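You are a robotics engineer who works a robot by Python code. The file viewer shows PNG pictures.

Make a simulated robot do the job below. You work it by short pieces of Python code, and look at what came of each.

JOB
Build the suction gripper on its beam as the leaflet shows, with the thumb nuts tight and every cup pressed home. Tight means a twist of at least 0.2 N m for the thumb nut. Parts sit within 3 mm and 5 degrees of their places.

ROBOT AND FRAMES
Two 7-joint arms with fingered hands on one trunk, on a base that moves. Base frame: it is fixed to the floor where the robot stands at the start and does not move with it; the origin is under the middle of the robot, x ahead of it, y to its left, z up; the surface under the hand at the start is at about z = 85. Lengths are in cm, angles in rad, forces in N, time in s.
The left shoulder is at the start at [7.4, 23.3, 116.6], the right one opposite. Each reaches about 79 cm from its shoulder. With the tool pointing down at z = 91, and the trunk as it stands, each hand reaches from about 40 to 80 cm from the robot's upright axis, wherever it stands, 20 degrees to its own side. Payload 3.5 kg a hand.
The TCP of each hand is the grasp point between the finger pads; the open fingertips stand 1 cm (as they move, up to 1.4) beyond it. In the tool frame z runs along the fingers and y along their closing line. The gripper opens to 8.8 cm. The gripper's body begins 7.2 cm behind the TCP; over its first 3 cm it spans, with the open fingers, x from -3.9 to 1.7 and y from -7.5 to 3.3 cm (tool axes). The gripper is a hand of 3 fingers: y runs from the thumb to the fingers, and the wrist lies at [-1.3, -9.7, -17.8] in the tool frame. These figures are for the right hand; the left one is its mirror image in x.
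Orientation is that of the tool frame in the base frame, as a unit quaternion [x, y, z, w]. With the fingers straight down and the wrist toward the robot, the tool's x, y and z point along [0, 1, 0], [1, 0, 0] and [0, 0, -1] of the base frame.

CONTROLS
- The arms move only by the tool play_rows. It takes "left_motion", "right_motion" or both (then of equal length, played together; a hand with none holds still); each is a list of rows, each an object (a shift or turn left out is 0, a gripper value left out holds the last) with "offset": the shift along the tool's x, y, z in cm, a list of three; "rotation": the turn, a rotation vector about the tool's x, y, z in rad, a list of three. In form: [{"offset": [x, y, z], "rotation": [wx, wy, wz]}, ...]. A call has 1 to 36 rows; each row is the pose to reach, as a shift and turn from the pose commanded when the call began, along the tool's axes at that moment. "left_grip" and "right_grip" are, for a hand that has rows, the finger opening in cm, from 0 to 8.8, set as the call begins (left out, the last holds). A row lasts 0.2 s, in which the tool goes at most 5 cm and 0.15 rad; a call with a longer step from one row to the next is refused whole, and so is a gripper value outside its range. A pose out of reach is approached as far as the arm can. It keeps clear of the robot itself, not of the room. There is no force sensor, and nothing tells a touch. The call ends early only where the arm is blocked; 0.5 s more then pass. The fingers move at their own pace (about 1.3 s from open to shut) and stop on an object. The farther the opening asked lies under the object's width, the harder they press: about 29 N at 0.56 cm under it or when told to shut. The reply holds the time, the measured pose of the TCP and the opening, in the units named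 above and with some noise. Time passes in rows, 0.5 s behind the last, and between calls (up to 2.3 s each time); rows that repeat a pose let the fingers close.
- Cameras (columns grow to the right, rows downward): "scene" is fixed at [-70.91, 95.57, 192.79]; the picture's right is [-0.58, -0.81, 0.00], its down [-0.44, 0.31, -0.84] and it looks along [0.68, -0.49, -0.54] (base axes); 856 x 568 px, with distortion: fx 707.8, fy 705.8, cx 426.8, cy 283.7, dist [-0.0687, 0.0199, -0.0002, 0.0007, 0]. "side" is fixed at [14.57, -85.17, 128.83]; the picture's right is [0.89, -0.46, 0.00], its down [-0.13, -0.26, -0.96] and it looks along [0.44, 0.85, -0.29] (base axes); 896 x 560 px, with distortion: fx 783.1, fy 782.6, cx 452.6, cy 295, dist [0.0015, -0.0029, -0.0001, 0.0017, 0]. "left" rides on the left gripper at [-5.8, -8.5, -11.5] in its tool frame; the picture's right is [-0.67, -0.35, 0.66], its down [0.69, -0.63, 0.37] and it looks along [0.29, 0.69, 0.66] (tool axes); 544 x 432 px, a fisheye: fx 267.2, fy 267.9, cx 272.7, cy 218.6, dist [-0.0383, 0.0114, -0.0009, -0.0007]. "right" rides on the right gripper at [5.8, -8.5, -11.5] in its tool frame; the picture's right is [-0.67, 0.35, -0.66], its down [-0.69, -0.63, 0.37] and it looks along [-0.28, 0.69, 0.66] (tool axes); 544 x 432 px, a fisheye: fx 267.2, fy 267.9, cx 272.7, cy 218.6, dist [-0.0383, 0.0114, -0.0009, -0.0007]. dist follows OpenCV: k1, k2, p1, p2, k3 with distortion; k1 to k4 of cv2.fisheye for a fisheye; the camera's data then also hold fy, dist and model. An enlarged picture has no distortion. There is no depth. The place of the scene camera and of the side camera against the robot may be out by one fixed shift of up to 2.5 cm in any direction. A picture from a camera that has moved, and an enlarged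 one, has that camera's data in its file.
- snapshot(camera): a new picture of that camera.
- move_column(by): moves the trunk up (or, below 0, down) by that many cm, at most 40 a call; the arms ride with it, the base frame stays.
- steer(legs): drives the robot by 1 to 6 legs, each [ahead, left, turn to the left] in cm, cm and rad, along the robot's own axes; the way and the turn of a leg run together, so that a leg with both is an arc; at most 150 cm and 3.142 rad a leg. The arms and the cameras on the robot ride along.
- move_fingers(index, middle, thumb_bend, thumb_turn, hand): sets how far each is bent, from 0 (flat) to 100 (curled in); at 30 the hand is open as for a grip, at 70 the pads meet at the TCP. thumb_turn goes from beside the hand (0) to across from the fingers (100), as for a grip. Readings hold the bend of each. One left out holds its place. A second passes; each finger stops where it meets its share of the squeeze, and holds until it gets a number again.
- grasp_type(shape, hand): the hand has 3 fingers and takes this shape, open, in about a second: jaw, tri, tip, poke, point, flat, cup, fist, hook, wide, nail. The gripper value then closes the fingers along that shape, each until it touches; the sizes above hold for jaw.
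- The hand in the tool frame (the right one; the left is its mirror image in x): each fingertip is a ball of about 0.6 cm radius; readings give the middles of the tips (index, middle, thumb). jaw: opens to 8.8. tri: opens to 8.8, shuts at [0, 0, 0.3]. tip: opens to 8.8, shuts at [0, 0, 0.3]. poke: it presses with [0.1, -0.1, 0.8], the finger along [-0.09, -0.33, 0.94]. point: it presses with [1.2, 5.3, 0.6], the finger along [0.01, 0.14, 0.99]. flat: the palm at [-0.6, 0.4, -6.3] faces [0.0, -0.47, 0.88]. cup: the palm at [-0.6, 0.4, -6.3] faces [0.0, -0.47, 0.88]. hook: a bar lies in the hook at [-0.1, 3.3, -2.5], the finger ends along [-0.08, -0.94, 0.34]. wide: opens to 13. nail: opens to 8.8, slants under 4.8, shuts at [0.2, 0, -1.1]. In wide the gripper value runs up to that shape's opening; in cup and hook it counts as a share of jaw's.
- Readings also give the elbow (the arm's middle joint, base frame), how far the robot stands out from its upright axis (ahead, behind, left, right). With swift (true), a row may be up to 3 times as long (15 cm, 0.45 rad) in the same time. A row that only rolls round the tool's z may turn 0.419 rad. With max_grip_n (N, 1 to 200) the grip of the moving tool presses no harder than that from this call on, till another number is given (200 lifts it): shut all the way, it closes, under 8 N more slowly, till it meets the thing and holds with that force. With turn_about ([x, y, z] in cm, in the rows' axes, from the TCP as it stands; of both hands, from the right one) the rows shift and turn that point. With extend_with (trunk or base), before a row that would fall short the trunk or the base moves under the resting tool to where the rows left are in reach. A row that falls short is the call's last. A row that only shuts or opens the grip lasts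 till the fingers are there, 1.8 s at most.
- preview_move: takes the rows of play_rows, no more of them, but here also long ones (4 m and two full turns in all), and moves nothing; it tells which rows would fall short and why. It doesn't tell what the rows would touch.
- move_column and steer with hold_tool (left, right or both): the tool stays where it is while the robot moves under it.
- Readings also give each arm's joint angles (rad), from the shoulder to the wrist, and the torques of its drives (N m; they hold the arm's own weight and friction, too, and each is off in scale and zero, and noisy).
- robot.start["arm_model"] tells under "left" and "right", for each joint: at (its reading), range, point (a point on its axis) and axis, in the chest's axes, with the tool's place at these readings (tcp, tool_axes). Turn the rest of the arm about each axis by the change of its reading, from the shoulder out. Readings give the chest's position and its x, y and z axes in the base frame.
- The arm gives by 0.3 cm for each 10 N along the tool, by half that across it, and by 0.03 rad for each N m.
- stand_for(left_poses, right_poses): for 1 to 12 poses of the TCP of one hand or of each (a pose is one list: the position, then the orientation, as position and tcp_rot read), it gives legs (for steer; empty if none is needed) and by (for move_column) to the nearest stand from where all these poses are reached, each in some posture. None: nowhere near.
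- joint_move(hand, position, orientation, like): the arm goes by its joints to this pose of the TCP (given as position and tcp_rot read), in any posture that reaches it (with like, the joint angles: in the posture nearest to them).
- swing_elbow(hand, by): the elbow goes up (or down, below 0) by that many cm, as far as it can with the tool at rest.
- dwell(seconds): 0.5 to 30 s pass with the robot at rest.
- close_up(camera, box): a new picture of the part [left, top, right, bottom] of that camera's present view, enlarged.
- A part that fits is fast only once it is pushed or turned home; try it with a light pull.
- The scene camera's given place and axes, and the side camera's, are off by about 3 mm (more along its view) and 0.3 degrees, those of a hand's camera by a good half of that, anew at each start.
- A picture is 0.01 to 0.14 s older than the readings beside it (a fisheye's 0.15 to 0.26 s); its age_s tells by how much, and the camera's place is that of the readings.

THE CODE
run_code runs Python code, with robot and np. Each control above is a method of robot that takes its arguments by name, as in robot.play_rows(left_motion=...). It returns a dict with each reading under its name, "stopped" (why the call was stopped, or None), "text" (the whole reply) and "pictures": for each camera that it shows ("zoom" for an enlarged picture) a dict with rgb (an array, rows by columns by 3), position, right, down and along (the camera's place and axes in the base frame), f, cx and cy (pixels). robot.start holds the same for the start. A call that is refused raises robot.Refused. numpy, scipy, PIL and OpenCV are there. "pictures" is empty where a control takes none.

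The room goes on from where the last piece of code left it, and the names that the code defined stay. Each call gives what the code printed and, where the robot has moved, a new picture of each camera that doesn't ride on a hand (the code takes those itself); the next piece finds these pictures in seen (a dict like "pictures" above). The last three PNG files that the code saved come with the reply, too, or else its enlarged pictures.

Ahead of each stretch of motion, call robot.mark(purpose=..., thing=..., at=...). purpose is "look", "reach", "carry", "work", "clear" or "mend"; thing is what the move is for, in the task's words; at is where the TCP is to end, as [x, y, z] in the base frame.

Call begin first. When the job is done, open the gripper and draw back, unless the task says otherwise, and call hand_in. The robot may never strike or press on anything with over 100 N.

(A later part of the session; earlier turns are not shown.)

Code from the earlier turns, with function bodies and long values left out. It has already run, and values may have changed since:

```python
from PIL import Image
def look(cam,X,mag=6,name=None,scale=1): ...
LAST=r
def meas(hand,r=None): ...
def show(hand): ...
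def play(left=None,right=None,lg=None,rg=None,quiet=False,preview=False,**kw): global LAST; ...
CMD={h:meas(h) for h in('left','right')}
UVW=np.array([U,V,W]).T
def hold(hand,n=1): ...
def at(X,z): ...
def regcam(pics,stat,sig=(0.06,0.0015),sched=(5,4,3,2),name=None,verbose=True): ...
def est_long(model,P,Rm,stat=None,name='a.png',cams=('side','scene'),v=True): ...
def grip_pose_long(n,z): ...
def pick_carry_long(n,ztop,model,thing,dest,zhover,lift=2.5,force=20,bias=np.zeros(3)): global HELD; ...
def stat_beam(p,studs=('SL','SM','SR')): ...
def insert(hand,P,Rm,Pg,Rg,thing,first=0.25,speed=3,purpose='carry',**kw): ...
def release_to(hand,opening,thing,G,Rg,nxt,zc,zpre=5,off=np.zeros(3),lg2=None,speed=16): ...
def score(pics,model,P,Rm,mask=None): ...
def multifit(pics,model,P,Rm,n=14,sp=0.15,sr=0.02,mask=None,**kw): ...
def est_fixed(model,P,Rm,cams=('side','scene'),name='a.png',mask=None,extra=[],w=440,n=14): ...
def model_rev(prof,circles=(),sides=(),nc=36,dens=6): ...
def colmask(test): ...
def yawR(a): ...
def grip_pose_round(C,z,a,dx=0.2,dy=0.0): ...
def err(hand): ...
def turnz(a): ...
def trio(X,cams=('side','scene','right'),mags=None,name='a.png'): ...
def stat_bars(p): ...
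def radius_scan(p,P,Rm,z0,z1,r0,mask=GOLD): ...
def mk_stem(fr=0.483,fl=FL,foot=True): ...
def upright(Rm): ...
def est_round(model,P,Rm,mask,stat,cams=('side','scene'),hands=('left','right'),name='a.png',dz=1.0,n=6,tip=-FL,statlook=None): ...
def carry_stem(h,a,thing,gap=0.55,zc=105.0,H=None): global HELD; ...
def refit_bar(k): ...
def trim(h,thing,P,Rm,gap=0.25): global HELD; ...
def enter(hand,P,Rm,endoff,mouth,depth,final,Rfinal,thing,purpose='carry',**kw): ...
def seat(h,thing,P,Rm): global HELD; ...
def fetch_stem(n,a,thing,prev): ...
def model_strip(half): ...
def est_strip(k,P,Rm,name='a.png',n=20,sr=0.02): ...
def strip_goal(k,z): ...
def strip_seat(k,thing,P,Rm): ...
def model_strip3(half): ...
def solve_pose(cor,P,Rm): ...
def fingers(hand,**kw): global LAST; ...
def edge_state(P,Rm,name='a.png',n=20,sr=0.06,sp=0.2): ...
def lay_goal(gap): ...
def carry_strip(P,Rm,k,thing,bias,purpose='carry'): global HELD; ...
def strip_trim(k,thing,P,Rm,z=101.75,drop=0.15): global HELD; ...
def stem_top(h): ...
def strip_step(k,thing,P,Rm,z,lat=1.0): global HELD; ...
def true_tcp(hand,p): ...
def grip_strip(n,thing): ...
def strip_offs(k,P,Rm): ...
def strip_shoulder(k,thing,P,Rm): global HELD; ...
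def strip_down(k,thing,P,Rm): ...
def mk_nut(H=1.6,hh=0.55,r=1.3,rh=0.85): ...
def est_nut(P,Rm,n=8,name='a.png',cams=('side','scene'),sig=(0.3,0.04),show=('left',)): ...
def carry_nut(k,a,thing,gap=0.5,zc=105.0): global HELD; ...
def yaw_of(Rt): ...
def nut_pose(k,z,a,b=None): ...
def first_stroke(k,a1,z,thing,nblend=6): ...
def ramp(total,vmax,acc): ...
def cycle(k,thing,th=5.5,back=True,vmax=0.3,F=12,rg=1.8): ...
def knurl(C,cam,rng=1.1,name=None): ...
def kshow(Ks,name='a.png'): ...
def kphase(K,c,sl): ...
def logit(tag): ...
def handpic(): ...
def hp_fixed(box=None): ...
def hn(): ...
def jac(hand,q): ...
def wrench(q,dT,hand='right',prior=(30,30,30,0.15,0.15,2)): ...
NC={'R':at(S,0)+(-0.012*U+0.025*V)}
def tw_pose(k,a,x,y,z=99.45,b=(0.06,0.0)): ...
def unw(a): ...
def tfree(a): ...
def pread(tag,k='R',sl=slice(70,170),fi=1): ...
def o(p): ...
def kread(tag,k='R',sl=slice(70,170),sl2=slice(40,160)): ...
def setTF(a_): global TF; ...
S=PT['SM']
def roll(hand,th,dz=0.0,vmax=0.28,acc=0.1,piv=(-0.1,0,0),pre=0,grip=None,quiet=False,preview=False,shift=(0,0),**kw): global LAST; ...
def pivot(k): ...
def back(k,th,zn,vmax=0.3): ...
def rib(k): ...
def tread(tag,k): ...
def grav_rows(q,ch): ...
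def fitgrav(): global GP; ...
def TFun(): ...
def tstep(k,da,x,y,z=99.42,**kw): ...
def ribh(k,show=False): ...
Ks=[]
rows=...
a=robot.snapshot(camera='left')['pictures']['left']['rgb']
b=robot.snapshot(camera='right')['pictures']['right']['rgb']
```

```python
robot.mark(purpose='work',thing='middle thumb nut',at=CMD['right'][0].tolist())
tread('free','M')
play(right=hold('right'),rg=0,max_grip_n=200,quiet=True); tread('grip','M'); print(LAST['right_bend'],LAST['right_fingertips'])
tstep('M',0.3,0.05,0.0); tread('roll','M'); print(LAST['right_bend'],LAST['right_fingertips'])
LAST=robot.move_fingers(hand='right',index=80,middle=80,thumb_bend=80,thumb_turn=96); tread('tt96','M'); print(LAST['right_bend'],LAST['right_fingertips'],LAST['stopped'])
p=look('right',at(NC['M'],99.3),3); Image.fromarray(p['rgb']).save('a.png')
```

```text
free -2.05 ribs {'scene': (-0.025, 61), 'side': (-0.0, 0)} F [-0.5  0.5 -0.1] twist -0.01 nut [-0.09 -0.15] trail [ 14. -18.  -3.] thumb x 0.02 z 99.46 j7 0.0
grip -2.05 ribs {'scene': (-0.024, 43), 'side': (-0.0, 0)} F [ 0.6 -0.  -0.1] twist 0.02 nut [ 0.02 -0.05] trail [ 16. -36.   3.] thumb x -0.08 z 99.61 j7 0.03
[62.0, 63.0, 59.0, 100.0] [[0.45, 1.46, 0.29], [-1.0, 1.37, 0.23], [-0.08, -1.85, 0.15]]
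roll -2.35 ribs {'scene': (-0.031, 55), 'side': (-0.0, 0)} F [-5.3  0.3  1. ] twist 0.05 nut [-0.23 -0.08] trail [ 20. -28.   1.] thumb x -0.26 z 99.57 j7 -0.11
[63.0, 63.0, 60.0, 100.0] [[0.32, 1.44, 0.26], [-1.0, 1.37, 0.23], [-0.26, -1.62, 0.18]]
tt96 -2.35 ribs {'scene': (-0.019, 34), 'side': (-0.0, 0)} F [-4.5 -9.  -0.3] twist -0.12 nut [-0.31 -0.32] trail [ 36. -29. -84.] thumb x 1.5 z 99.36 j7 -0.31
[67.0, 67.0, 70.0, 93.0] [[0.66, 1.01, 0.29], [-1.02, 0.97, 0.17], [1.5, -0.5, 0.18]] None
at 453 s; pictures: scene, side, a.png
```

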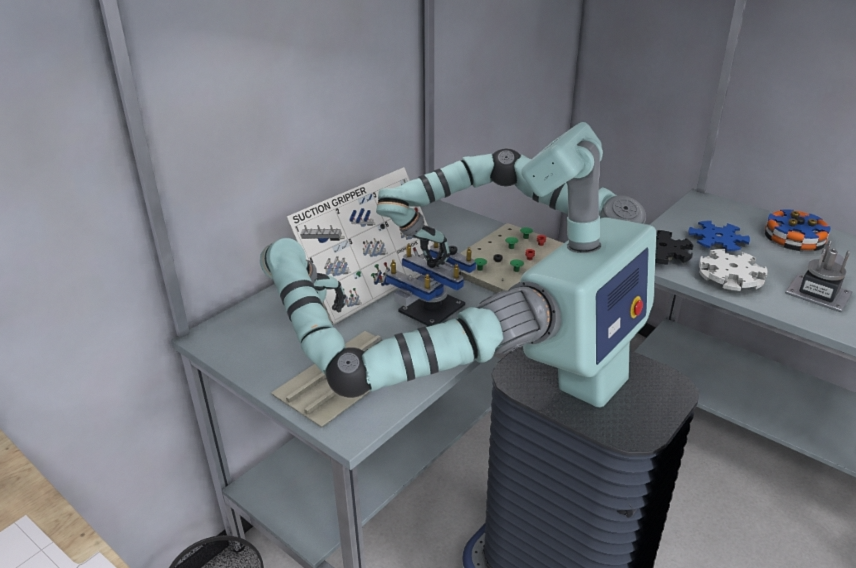

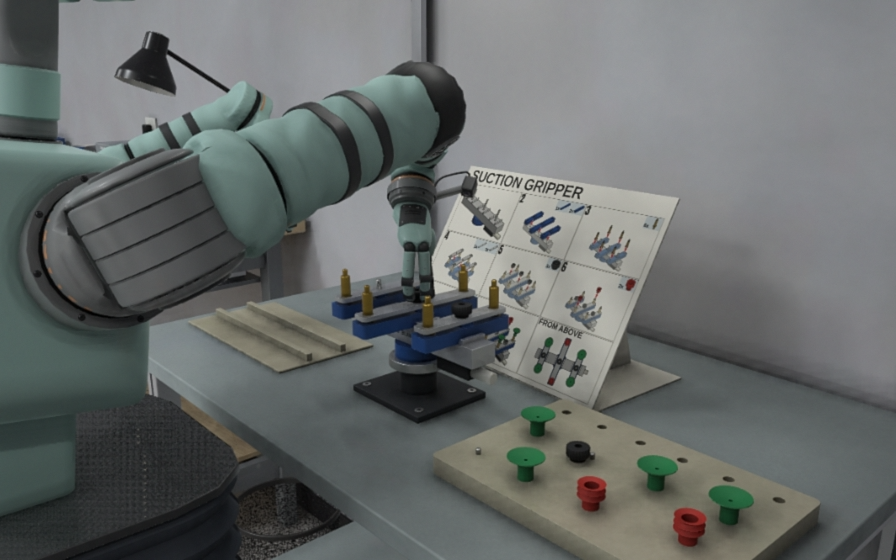

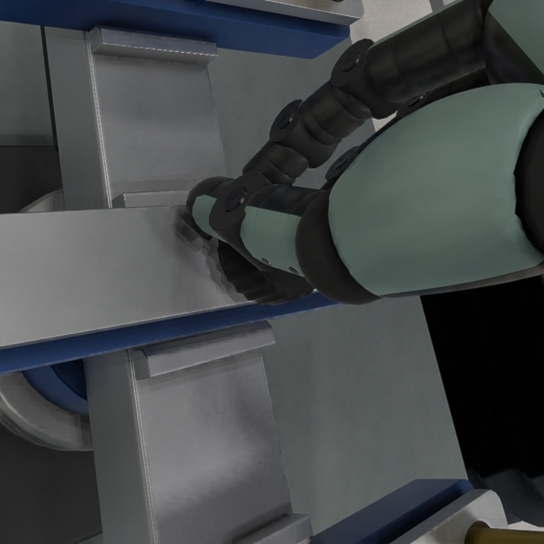

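```python
def mf(i,m,tb,tt):
    global LAST
    LAST=robot.move_fingers(hand='right',index=i,middle=m,thumb_bend=tb,thumb_turn=tt)
def tr(tag,k):
    tread(tag,k); print('    ',LAST['right_bend'],LAST['right_fingertips'],LAST['right_joint torques'][4:],'cmd-meas',(CMD['right'][1].T@(CMD['right'][0]-meas('right')[0])).round(2))
robot.mark(purpose='mend',thing='middle thumb nut',at=tw_pose('M',-1.9,0.15,0,z=99.42)[0].tolist())
mf(56,56,53,95); tr('open','M')
tstep('M',-0.45,0.15,0.0); tr('back','M')
robot.mark(purpose='work',thing='middle thumb nut',at=CMD['right'][0].tolist())
mf(80,80,80,99); tr('grip','M')
```

```text
open -2.35 ribs {'scene': (-0.019, 49), 'side': (-0.0, 0)} F [0.1 0.5 0.2] twist 0.02 nut [-0.04 -0.06] trail [ 14. -23. -14.] thumb x 0.6 z 99.55 j7 0.04
     [56.0, 56.0, 53.0, 96.0] [[0.5, 2.11, 0.33], [-1.01, 2.18, 0.26], [0.6, -2.58, 0.23]] [-0.07, 0.16, 0.04] cmd-meas [-0.04 -0.02  0.13]
back -1.9 ribs {'scene': (-0.021, 63), 'side': (-0.092, 5)} F [0.3 0.3 0.1] twist -0.0 nut [-0.17  0.02] trail [ 17. -21. -16.] thumb x 0.6 z 99.53 j7 0.01
     [56.0, 56.0, 54.0, 96.0] [[0.47, 2.17, 0.29], [-1.01, 2.18, 0.26], [0.6, -2.58, 0.23]] [-0.14, 0.04, 0.01] cmd-meas [-0.08  0.04  0.11]
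grip -1.9 ribs {'scene': (-0.007, 58), 'side': (-0.082, 3)} F [ 3.9 -1.8 -3.1] twist -0.16 nut [-0.09 -0.17] trail [ 36. -20. -11.] thumb x 0.21 z 99.47 j7 -0.01
     [66.0, 65.0, 67.0, 100.0] [[0.92, 1.22, 0.18], [-0.6, 1.26, 0.09], [0.21, -1.7, 0.48]] [-0.99, -0.53, -0.01] cmd-meas [ 0.   -0.15  0.05]
at 457 s; pictures: scene, side, 1824_zoom.png, 1825_zoom.png, 1826_zoom.png
```

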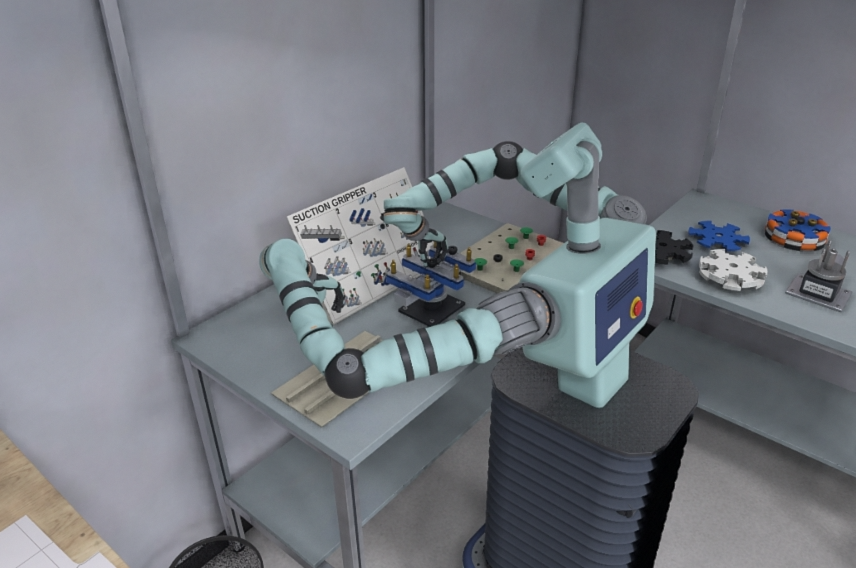

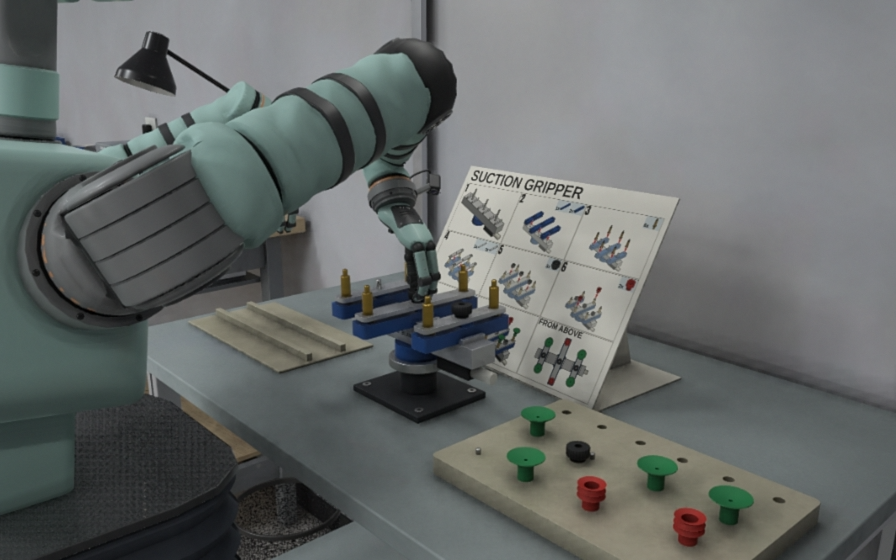

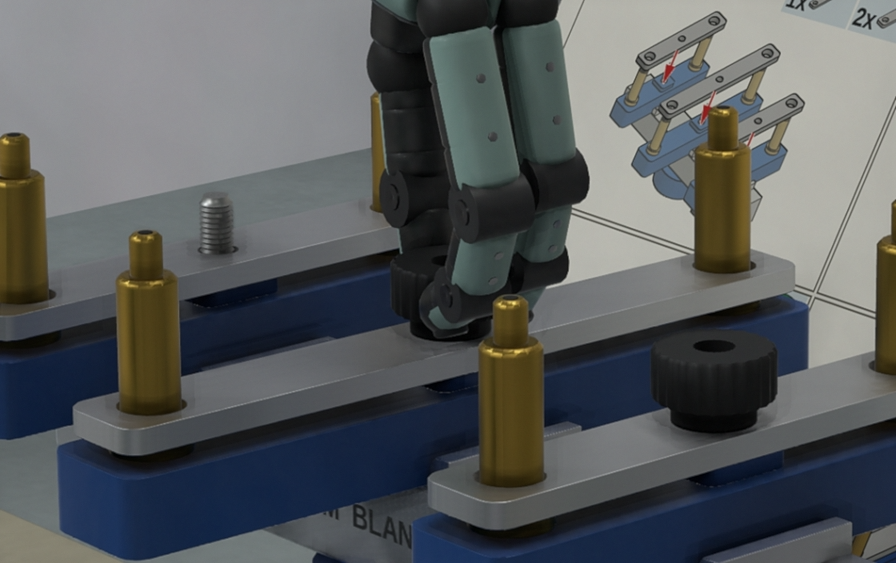

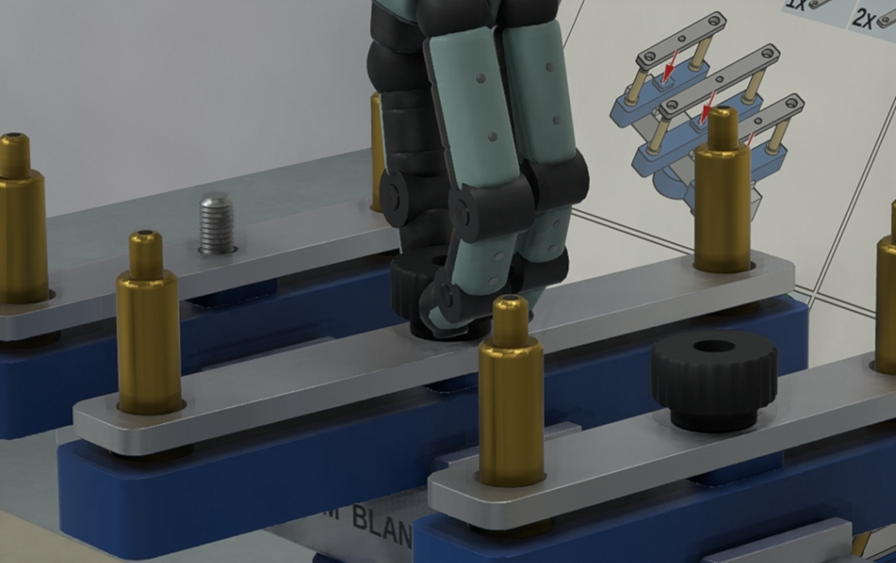

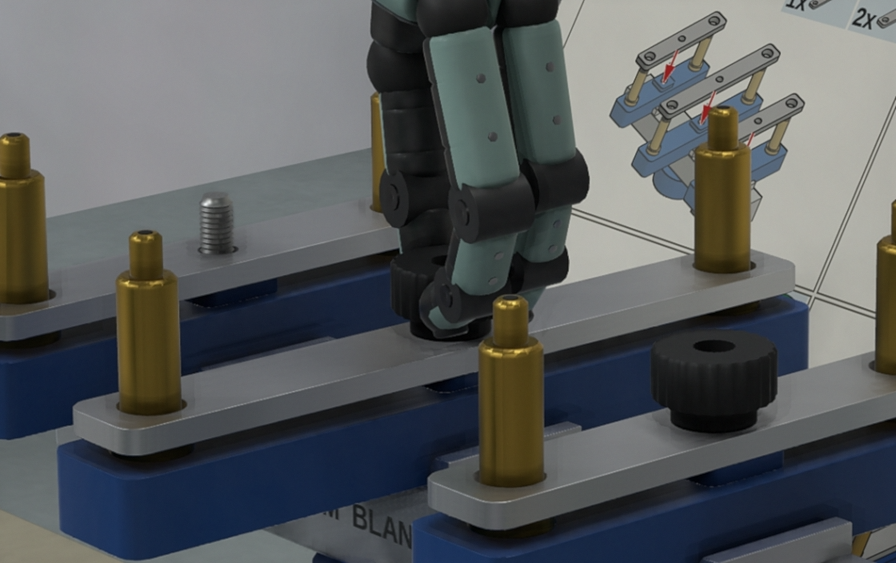

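```python
tstep('M',0.0,-0.25,-0.1); tr('drag','M')
tstep('M',0.1,-0.6,-0.3); tr('drag','M')
Image.fromarray(look('side',at(NC['M'],99.3),6)['rgb']).save('a.png')
```

```text
drag -1.9 ribs {'scene': (-0.006, 43), 'side': (-0.0, 0)} F [-1.8 -5.  -2.3] twist -0.15 nut [ 0.15 -0.1 ] trail [ 29. -29.  -3.] thumb x 0.22 z 99.5 j7 -0.18
     [65.0, 65.0, 67.0, 100.0] [[0.94, 1.3, 0.24], [-0.6, 1.26, 0.09], [0.22, -1.63, 0.44]] [0.13, -0.15, -0.18] cmd-meas [-0.15 -0.18  0.08]
drag -2.0 ribs {'scene': (-0.014, 48), 'side': (-0.0, 0)} F [-10.   -6.4  -1.2] twist -0.08 nut [0.08 0.07] trail [ 33. -22.   0.] thumb x 0.08 z 99.42 j7 -0.41
     [64.0, 64.0, 67.0, 100.0] [[1.0, 1.46, 0.2], [-0.47, 1.41, 0.22], [0.08, -1.43, 0.43]] [1.83, 0.77, -0.41] cmd-meas [-0.57 -0.21  0.  ]
at 458 s; pictures: scene, side, a.png
```

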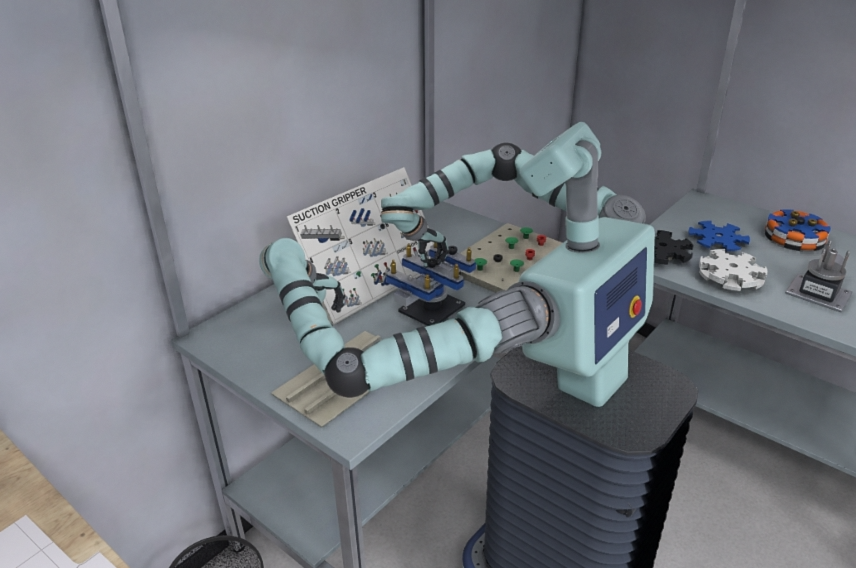

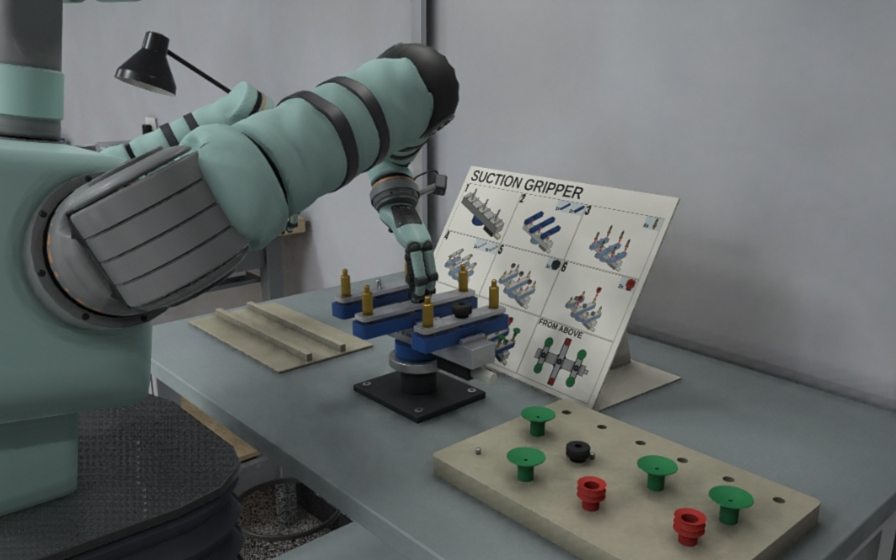

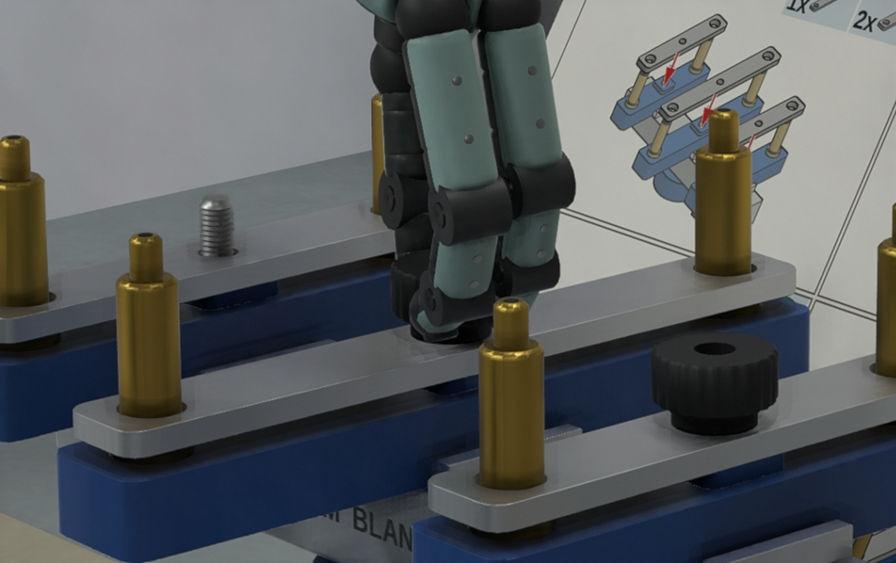

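```python
def circ3():
    t=np.array(LAST['right_fingertips'])[:,:2]; A=2*(t[1:]-t[0]); b=(t[1:]**2).sum(1)-(t[0]**2).sum(); c=np.linalg.solve(A,b); d=t-c
    return c.round(2),round(np.linalg.norm(d[0]),2),np.round(-np.degrees(np.arctan(d[:,0]/d[:,1])))
def tr(tag,k):
    tread(tag,k); print('    ',LAST['right_bend'],LAST['right_fingertips'],LAST['right_joint torques'][4:],'cmd-meas',(CMD['right'][1].T@(CMD['right'][0]-meas('right')[0])).round(2),'circle, lead',circ3())
print(jac('right',LAST['right_joint angles']).round(3))
LAST=robot.move_fingers(hand='right',thumb_turn=97); tr('tt97','M')
LAST=robot.move_fingers(hand='right',thumb_turn=95); tr('tt95','M')
Image.fromarray(look('side',at(NC['M'],99.3),6)['rgb']).save('a.png')
```

```text
[[ 0.041 -0.158 -0.408  0.432  0.855 -0.287]
 [ 0.32   0.181 -0.17   0.43   0.084  0.899]
 [-0.198 -0.239 -0.145  0.815 -0.466 -0.346]
 [-0.222  0.098  0.105 -0.517 -0.311 -0.798]
 [-0.2   -0.001  0.015  0.032 -0.938  0.345]
 [-0.124  0.103 -0.047 -0.521 -0.251  0.816]
 [ 0.03   0.01  -0.008  0.     0.602  0.799]]
tt97 -2.0 ribs {'scene': (-0.032, 43), 'side': (-0.0, 0)} F [-7.5 -5.8 -1.5] twist 0.12 nut [0.32 0.01] trail [ 29. -30.  -3.] thumb x 0.41 z 99.42 j7 -0.17
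     [63.0, 64.0, 67.0, 99.0] [[1.11, 1.44, 0.2], [-0.47, 1.41, 0.22], [0.41, -1.5, 0.48]] [1.4, 0.62, -0.17] cmd-meas [-0.33 -0.27  0.  ] circle, lead (array([0.35, 0.07]), np.float64(1.57), array([-29.,  31.,   2.]))
tt95 -2.0 ribs {'scene': (-0.023, 39), 'side': (-0.0, 0)} F [ -7.7 -16.4  -4.7] twist 0.03 nut [ 0.14 -0.48] trail [ 26. -27.  44.] thumb x 1.59 z 99.31 j7 -0.37
     [69.0, 69.0, 80.0, 93.0] [[0.94, 1.12, 0.16], [-0.6, 0.98, 0.03], [1.59, 1.04, -0.59]] [1.42, -0.47, -0.37] cmd-meas [-0.51 -0.76 -0.11] circle, lead (array([ 0.63, -4.05]), np.float64(5.18), array([ -3.,  14., -11.]))
at 460 s; pictures: scene, side, a.png
```

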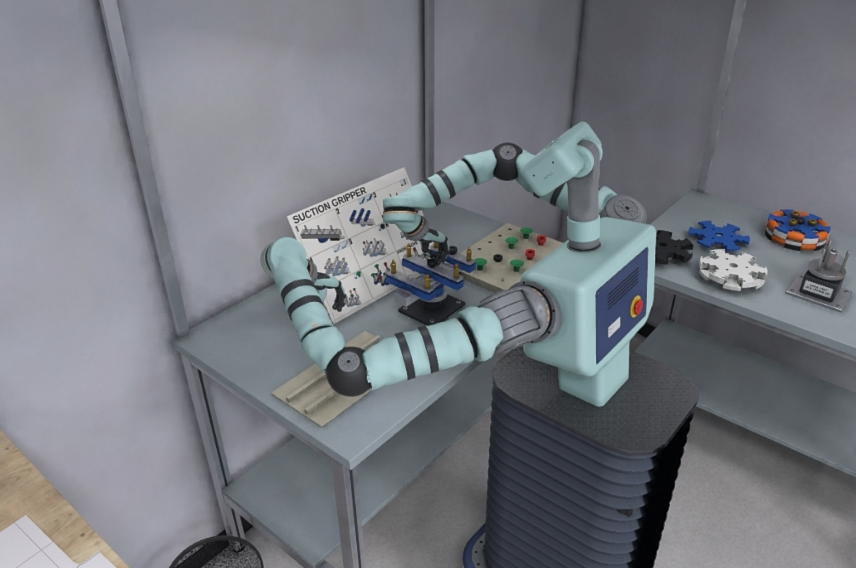

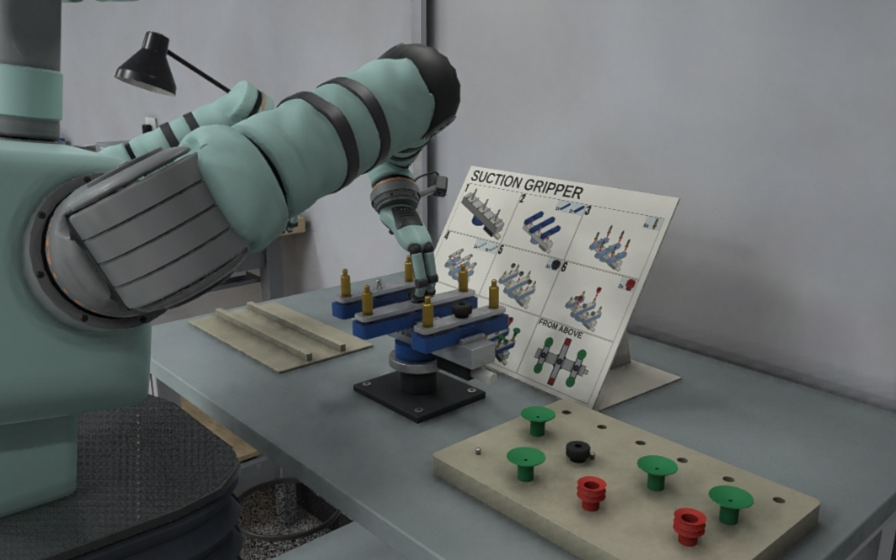

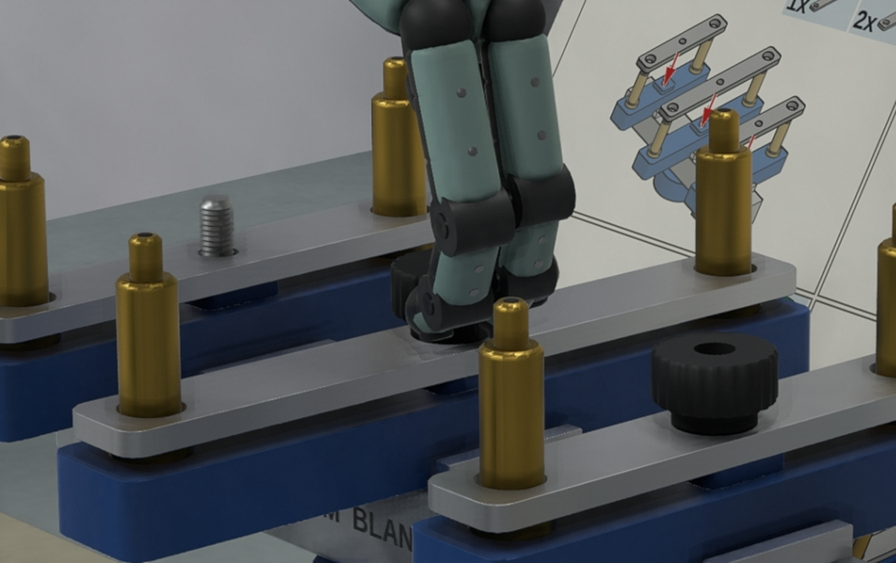

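```python
robot.mark(purpose='mend',thing='middle thumb nut',at=tw_pose('M',-1.55,0.1,0,z=99.42)[0].tolist())
mf(52,52,50,86); tr('open','M')
tstep('M',-0.45,0.1,0.0,rg=3.8); tr('back','M')
robot.mark(purpose='work',thing='middle thumb nut',at=CMD['right'][0].tolist())
play(right=hold('right'),rg=0,max_grip_n=200,quiet=True); tr('grip','M')
tstep('M',0.4,-0.2,-0.8); tr('s','M')
tstep('M',0.25,-0.35,-0.9); tr('s','M')
LAST=robot.move_fingers(hand='right',thumb_turn=99); tr('tt99','M')
```

```text
open -2.0 ribs {'scene': (-0.016, 63), 'side': (-0.0, 0)} F [-0.2 -0.5  0.1] twist -0.03 nut [0.6  0.36] trail [ -4. -33. -17.] thumb x 1.66 z 99.52 j7 -0.02
     [52.0, 52.0, 50.0, 89.0] [[0.44, 2.53, 0.37], [-0.88, 2.63, 0.27], [1.66, -3.14, 0.32]] [-0.08, 0.1, -0.02] cmd-meas [-0.06  0.08  0.1 ] circle, lead (array([-0.46, -0.63]), np.float64(3.29), array([-16.,   7.,  40.]))
back -1.55 ribs {'scene': (-0.012, 65), 'side': (-0.08, 38)} F [ 0.  -0.6 -0.3] twist 0.07 nut [-0.12  0.02] trail [ 15. -17.  -3.] thumb x 0.0 z 99.4 j7 0.07
     [53.0, 53.0, 53.0, 100.0] [[0.55, 2.49, 0.25], [-0.86, 2.47, 0.36], [0.0, -2.61, 0.31]] [-0.16, 0.14, 0.07] cmd-meas [-0.08  0.02 -0.02] circle, lead (array([-0.12, -0.02]), np.float64(2.6), array([-15.,  17.,   3.]))
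grip -1.55 ribs {'scene': (-0.005, 22), 'side': (-0.078, 10)} F [ 2.3  1.5 -3.4] twist -0.03 nut [-0.12  0.05] trail [ 27. -33.  -0.] thumb x -0.11 z 99.4 j7 0.09
     [62.0, 63.0, 61.0, 100.0] [[0.65, 1.57, 0.41], [-1.02, 1.41, 0.36], [-0.11, -1.61, 0.18]] [-0.77, -0.09, 0.09] cmd-meas [-0.08  0.05 -0.02] circle, lead (array([-0.05,  0.06]), np.float64(1.67), array([-25.,  36.,  -2.]))
s -1.95 ribs {'scene': (-0.029, 12), 'side': (-0.0, 0)} F [ -7.4 -10.7  -1.1] twist 0.15 nut [-0.07  0.25] trail [ 32. -33.  11.] thumb x -0.36 z 99.47 j7 -0.18
     [60.0, 59.0, 63.0, 100.0] [[0.77, 1.62, 0.41], [-1.02, 1.7, 0.38], [-0.36, -1.21, 0.13]] [1.56, 0.26, -0.18] cmd-meas [-0.33 -0.53  0.05] circle, lead (array([-0.18,  0.36]), np.float64(1.58), array([-37.,  32.,  -6.]))
s -2.2 ribs {'scene': (-0.13, 52), 'side': (-0.0, 0)} F [-11.2 -12.2  -1. ] twist 0.22 nut [-0.21  0.44] trail [ 39. -20.  -3.] thumb x -0.12 z 99.51 j7 -0.19
     [60.0, 58.0, 63.0, 100.0] [[0.76, 1.62, 0.4], [-0.75, 1.93, 0.38], [-0.12, -1.12, 0.09]] [2.05, 0.46, -0.19] cmd-meas [-0.6  -0.42  0.09] circle, lead (array([-0.27,  0.44]), np.float64(1.57), array([-41.,  18.,   5.]))
tt99 -2.2 ribs {'scene': (-0.131, 38), 'side': (-0.0, 0)} F [-13.3 -24.1  -3.4] twist -0.06 nut [-0.41 -0.12] trail [ 39. -13.  51.] thumb x 1.3 z 99.39 j7 -0.57
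     [66.0, 63.0, 76.0, 95.0] [[0.59, 1.1, 0.29], [-0.79, 1.5, 0.25], [1.3, 1.27, -1.05]] [2.2, -0.74, -0.57] cmd-meas [-0.81 -0.99 -0.03] circle, lead (array([0.46, 3.22]), np.float64(2.13), array([  4., -36.,  23.]))
at 469 s; pictures: scene, side, 1899_zoom.png, 1900_zoom.png, 1901_zoom.png
```

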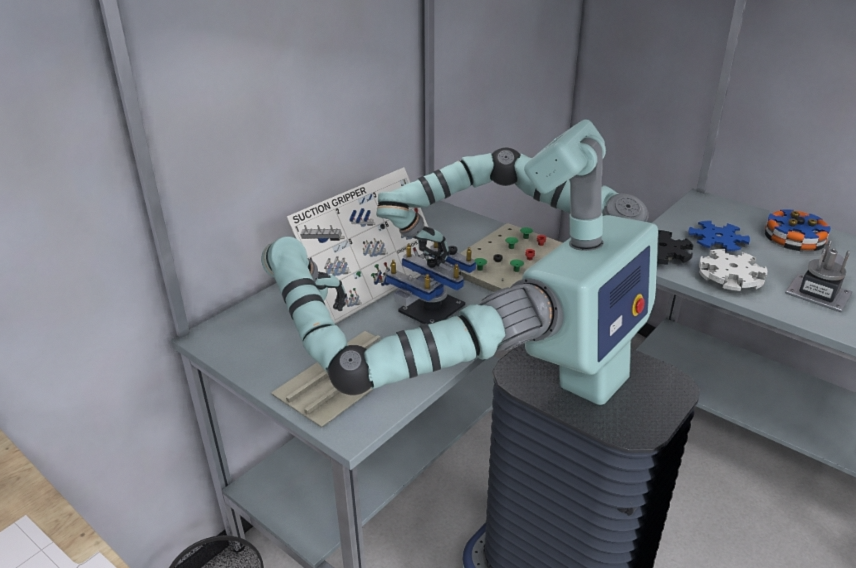

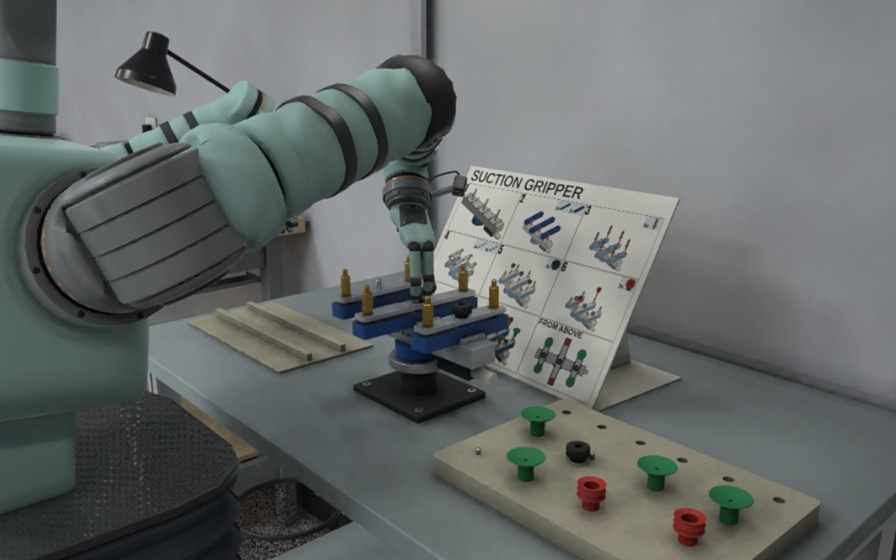

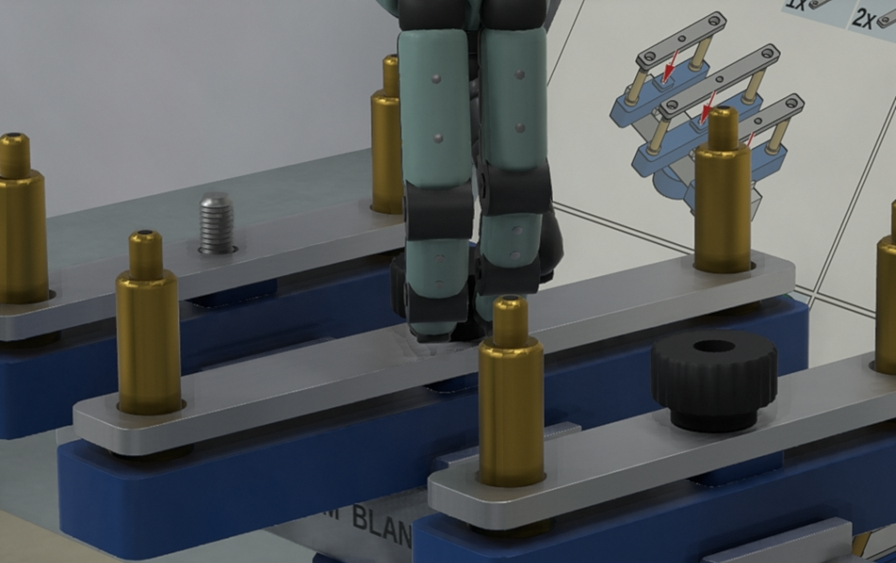

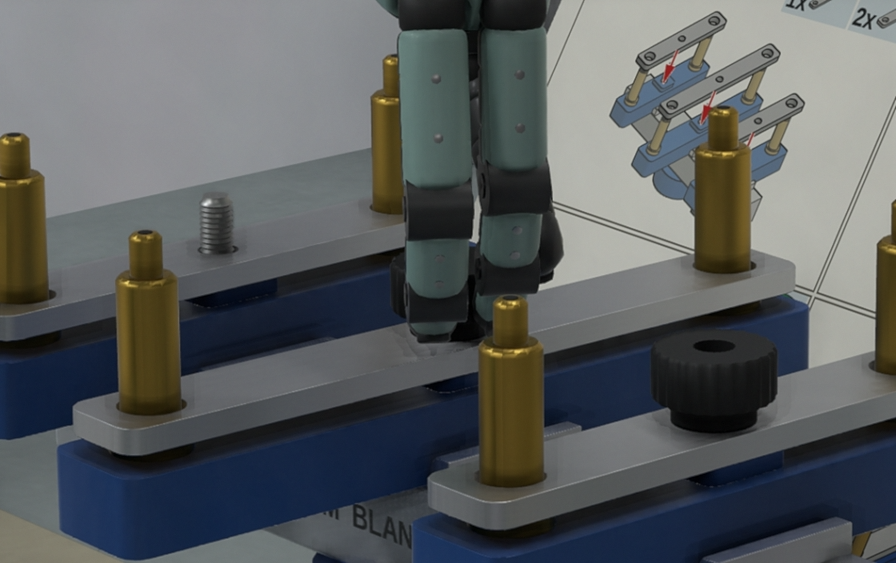

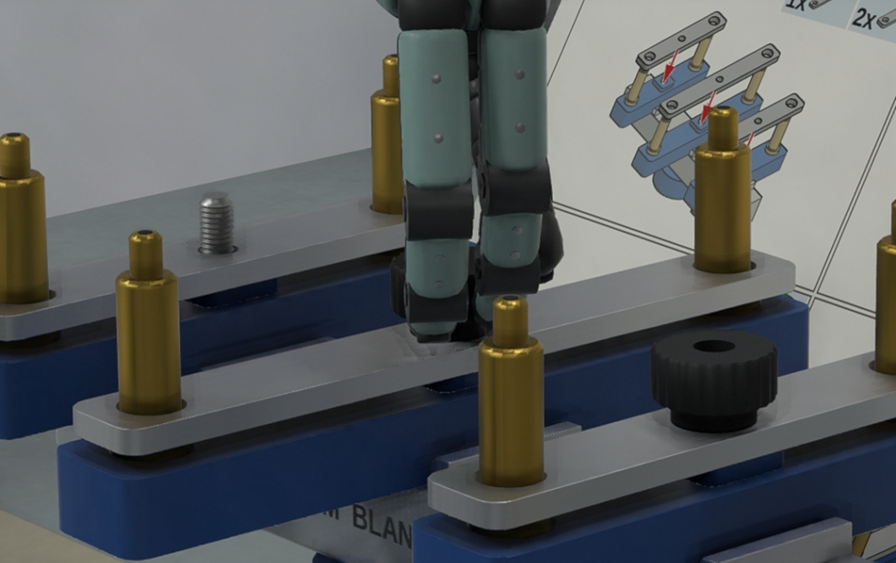

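```python
robot.mark(purpose='mend',thing='middle thumb nut',at=tw_pose('M',-1.55,-0.15,0,z=99.35)[0].tolist())
mf(52,52,48,94); tr('open','M')
tstep('M',-0.65,-0.2,0.0,z=99.35); tr('back','M')
robot.mark(purpose='work',thing='middle thumb nut',at=CMD['right'][0].tolist())
mf(80,80,80,99); tr('grip','M')
tstep('M',0.3,-0.6,-0.6,z=99.3); tr('s','M')
```

```text
open -2.2 ribs {'scene': (-0.128, 38), 'side': (-0.0, 0)} F [ 0.1  0.1 -0. ] twist 0.02 nut [0.3  0.85] trail [  4. -34.  -5.] thumb x 0.68 z 99.46 j7 0.03
     [51.0, 52.0, 48.0, 95.0] [[0.44, 2.72, 0.24], [-0.9, 2.62, 0.31], [0.68, -3.33, 0.23]] [-0.06, 0.09, 0.03] cmd-meas [-0.09 -0.02  0.04] circle, lead (array([-0.01, -0.33]), np.float64(3.08), array([-8., 17., 13.]))
back -1.55 ribs {'scene': (-0.121, 49), 'side': (0.074, 40)} F [ 0.4 -0.6 -0.1] twist 0.05 nut [ 0.24 -0.03] trail [  6. -23.  -8.] thumb x 0.69 z 99.49 j7 0.04
     [52.0, 52.0, 50.0, 95.0] [[0.5, 2.53, 0.27], [-0.9, 2.62, 0.31], [0.69, -3.15, 0.17]] [-0.17, 0.05, 0.04] cmd-meas [-0.02 -0.03  0.14] circle, lead (array([-0.39, -0.34]), np.float64(3.01), array([-17.,  10.,  21.]))
grip -1.55 ribs {'scene': (0.11, 10), 'side': (-0.0, 0)} F [14.6 -1.7 -2.6] twist -0.18 nut [0.54 0.02] trail [ 10. -49.  14.] thumb x 0.13 z 99.46 j7 0.29
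     [63.0, 69.0, 67.0, 100.0] [[0.8, 1.54, 0.18], [-0.66, 1.07, -0.09], [0.13, -1.65, 0.34]] [-3.06, -2.21, 0.29] cmd-meas [0.28 0.01 0.11] circle, lead (array([ 0.51, -0.06]), np.float64(1.63), array([-10.,  46., -14.]))
s -1.85 ribs {'scene': (0.131, 30), 'side': (-0.0, 0)} F [  5.6 -21.4  -2.5] twist 0.12 nut [ 0.58 -0.3 ] trail [  3. -33. -50.] thumb x -0.6 z 99.21 j7 -0.02
     [65.0, 67.0, 74.0, 100.0] [[0.68, 1.31, 0.21], [-0.44, 1.25, -0.1], [-0.6, 0.7, -0.55]] [-0.89, -2.59, -0.02] cmd-meas [-0.07 -0.89 -0.09] circle, lead (array([0.15, 0.78]), np.float64(0.75), array([-45.,  51., -84.]))
at 474 s; pictures: scene, side, 1928_zoom.png, 1929_zoom.png, 1930_zoom.png
```

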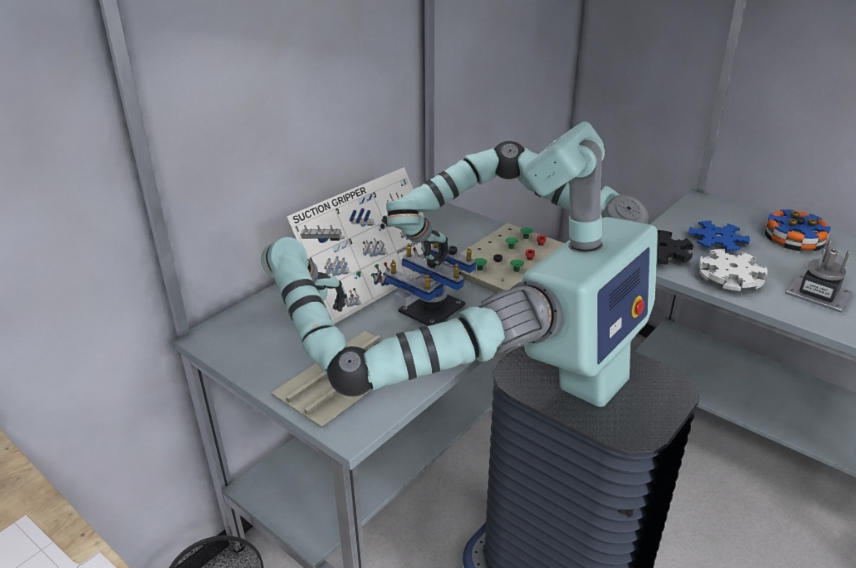

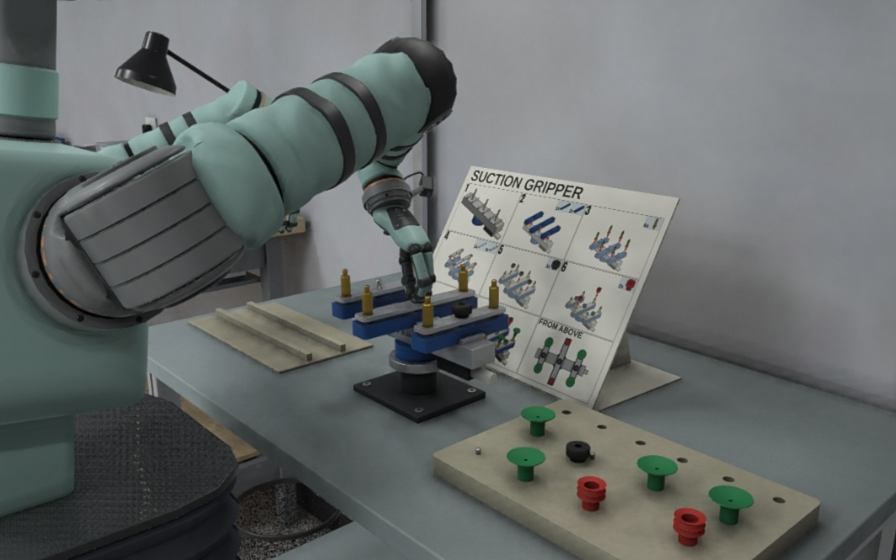

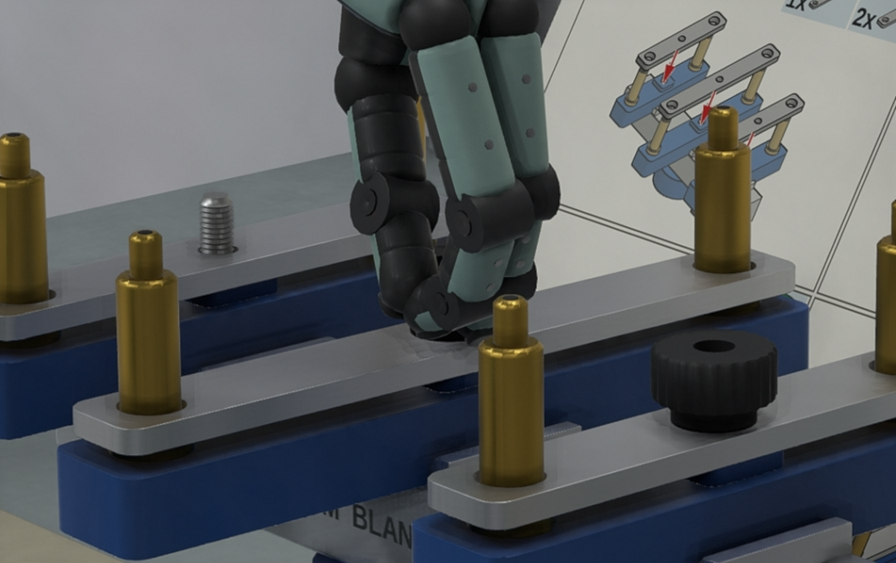

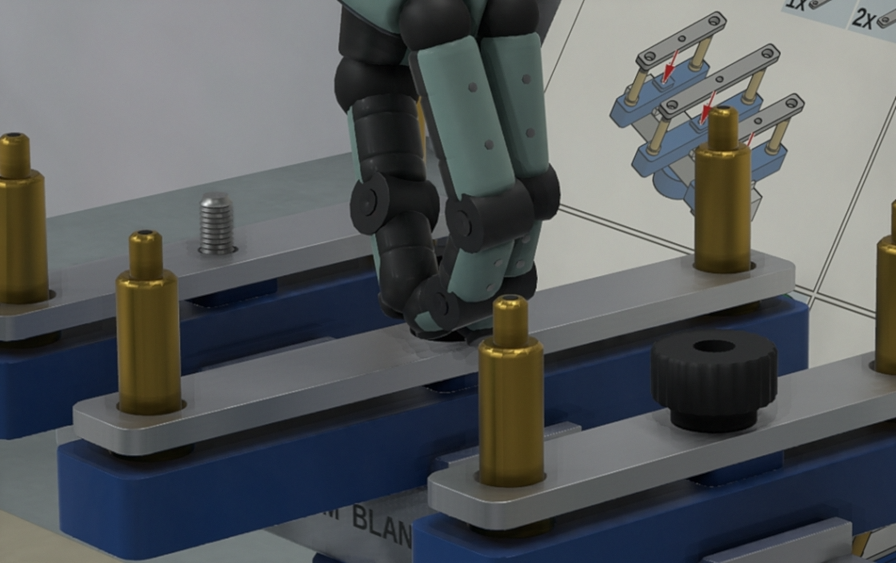

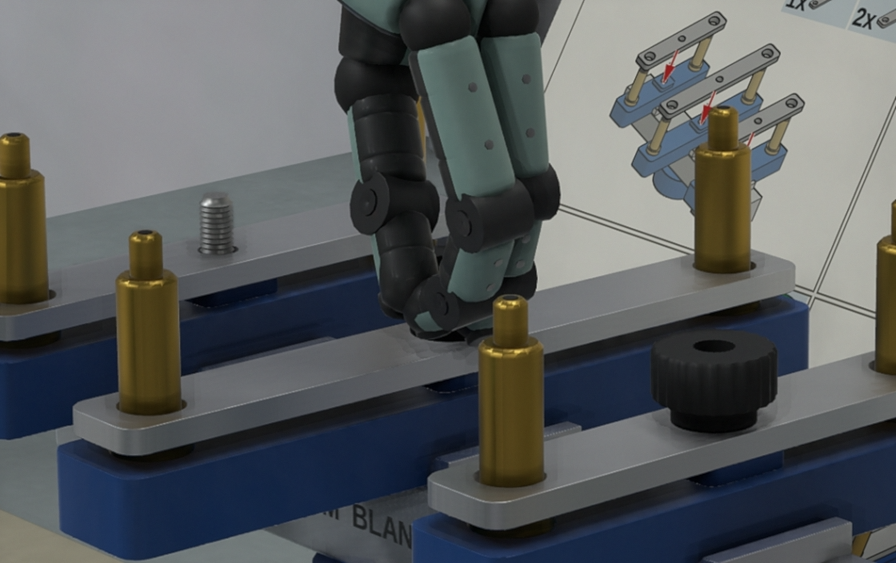

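```python
robot.mark(purpose='mend',thing='middle thumb nut',at=tw_pose('M',-1.55,0.1,0,z=99.42)[0].tolist())
play(right=hold('right')*2,rg=3.8,quiet=True)
tstep('M',-0.3,0.1,0.0); tr('back','M')
robot.mark(purpose='work',thing='middle thumb nut',at=CMD['right'][0].tolist())
play(right=hold('right'),rg=0,max_grip_n=200,quiet=True); tr('grip','M')
tstep('M',0.4,-0.2,-0.8); tr('s','M')
tstep('M',0.25,-0.35,-0.9); tr('s','M')
```

```text
back -1.55 ribs {'scene': (-0.12, 59), 'side': (0.075, 45)} F [-0.  -0.2 -0.3] twist 0.05 nut [-0.08 -0.17] trail [ 12. -16.  -1.] thumb x -0.02 z 99.52 j7 0.05
     [52.0, 53.0, 52.0, 100.0] [[0.5, 2.51, 0.33], [-0.85, 2.48, 0.24], [-0.02, -2.64, 0.24]] [-0.15, 0.14, 0.05] cmd-meas [-0.04 -0.17  0.1 ] circle, lead (array([-0.12, -0.03]), np.float64(2.61), array([-14.,  16.,   2.]))
grip -1.55 ribs {'scene': (-0.131, 20), 'side': (0.078, 14)} F [-2.1 -1.  -0.1] twist 0.02 nut [-0.12 -0.17] trail [ 18. -27.  -1.] thumb x -0.09 z 99.52 j7 -0.04
     [62.0, 63.0, 61.0, 100.0] [[0.43, 1.5, 0.36], [-0.91, 1.39, 0.29], [-0.09, -1.67, 0.19]] [0.25, 0.33, -0.04] cmd-meas [-0.08 -0.17  0.1 ] circle, lead (array([-0.12, -0.04]), np.float64(1.63), array([-20.,  29.,   1.]))
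s -1.95 ribs {'scene': (0.063, 10), 'side': (-0.0, 0)} F [ -5.3 -12.6  -0.7] twist 0.19 nut [-0.08  0.1 ] trail [ 32. -36.  16.] thumb x -0.49 z 99.48 j7 -0.12
     [60.0, 62.0, 62.0, 100.0] [[0.83, 1.56, 0.48], [-1.11, 1.51, 0.23], [-0.49, -1.3, 0.13]] [1.19, -0.23, -0.12] cmd-meas [-0.33 -0.68  0.06] circle, lead (array([-0.11,  0.26]), np.float64(1.6), array([-36.,  39., -14.]))
s -2.2 ribs {'scene': (0.128, 54), 'side': (-0.0, 0)} F [-12.8 -10.7   0. ] twist 0.08 nut [-0.24  0.44] trail [ 45. -27.   4.] thumb x -0.34 z 99.34 j7 -0.36
     [60.0, 58.0, 62.0, 100.0] [[0.8, 1.48, 0.42], [-0.95, 1.84, 0.4], [-0.34, -1.08, 0.2]] [2.41, 0.58, -0.36] cmd-meas [-0.63 -0.42 -0.08] circle, lead (array([-0.32,  0.45]), np.float64(1.53), array([-47.,  24.,  -1.]))
at 480 s; pictures: scene, side, 1958_zoom.png, 1959_zoom.png, 1960_zoom.png
```

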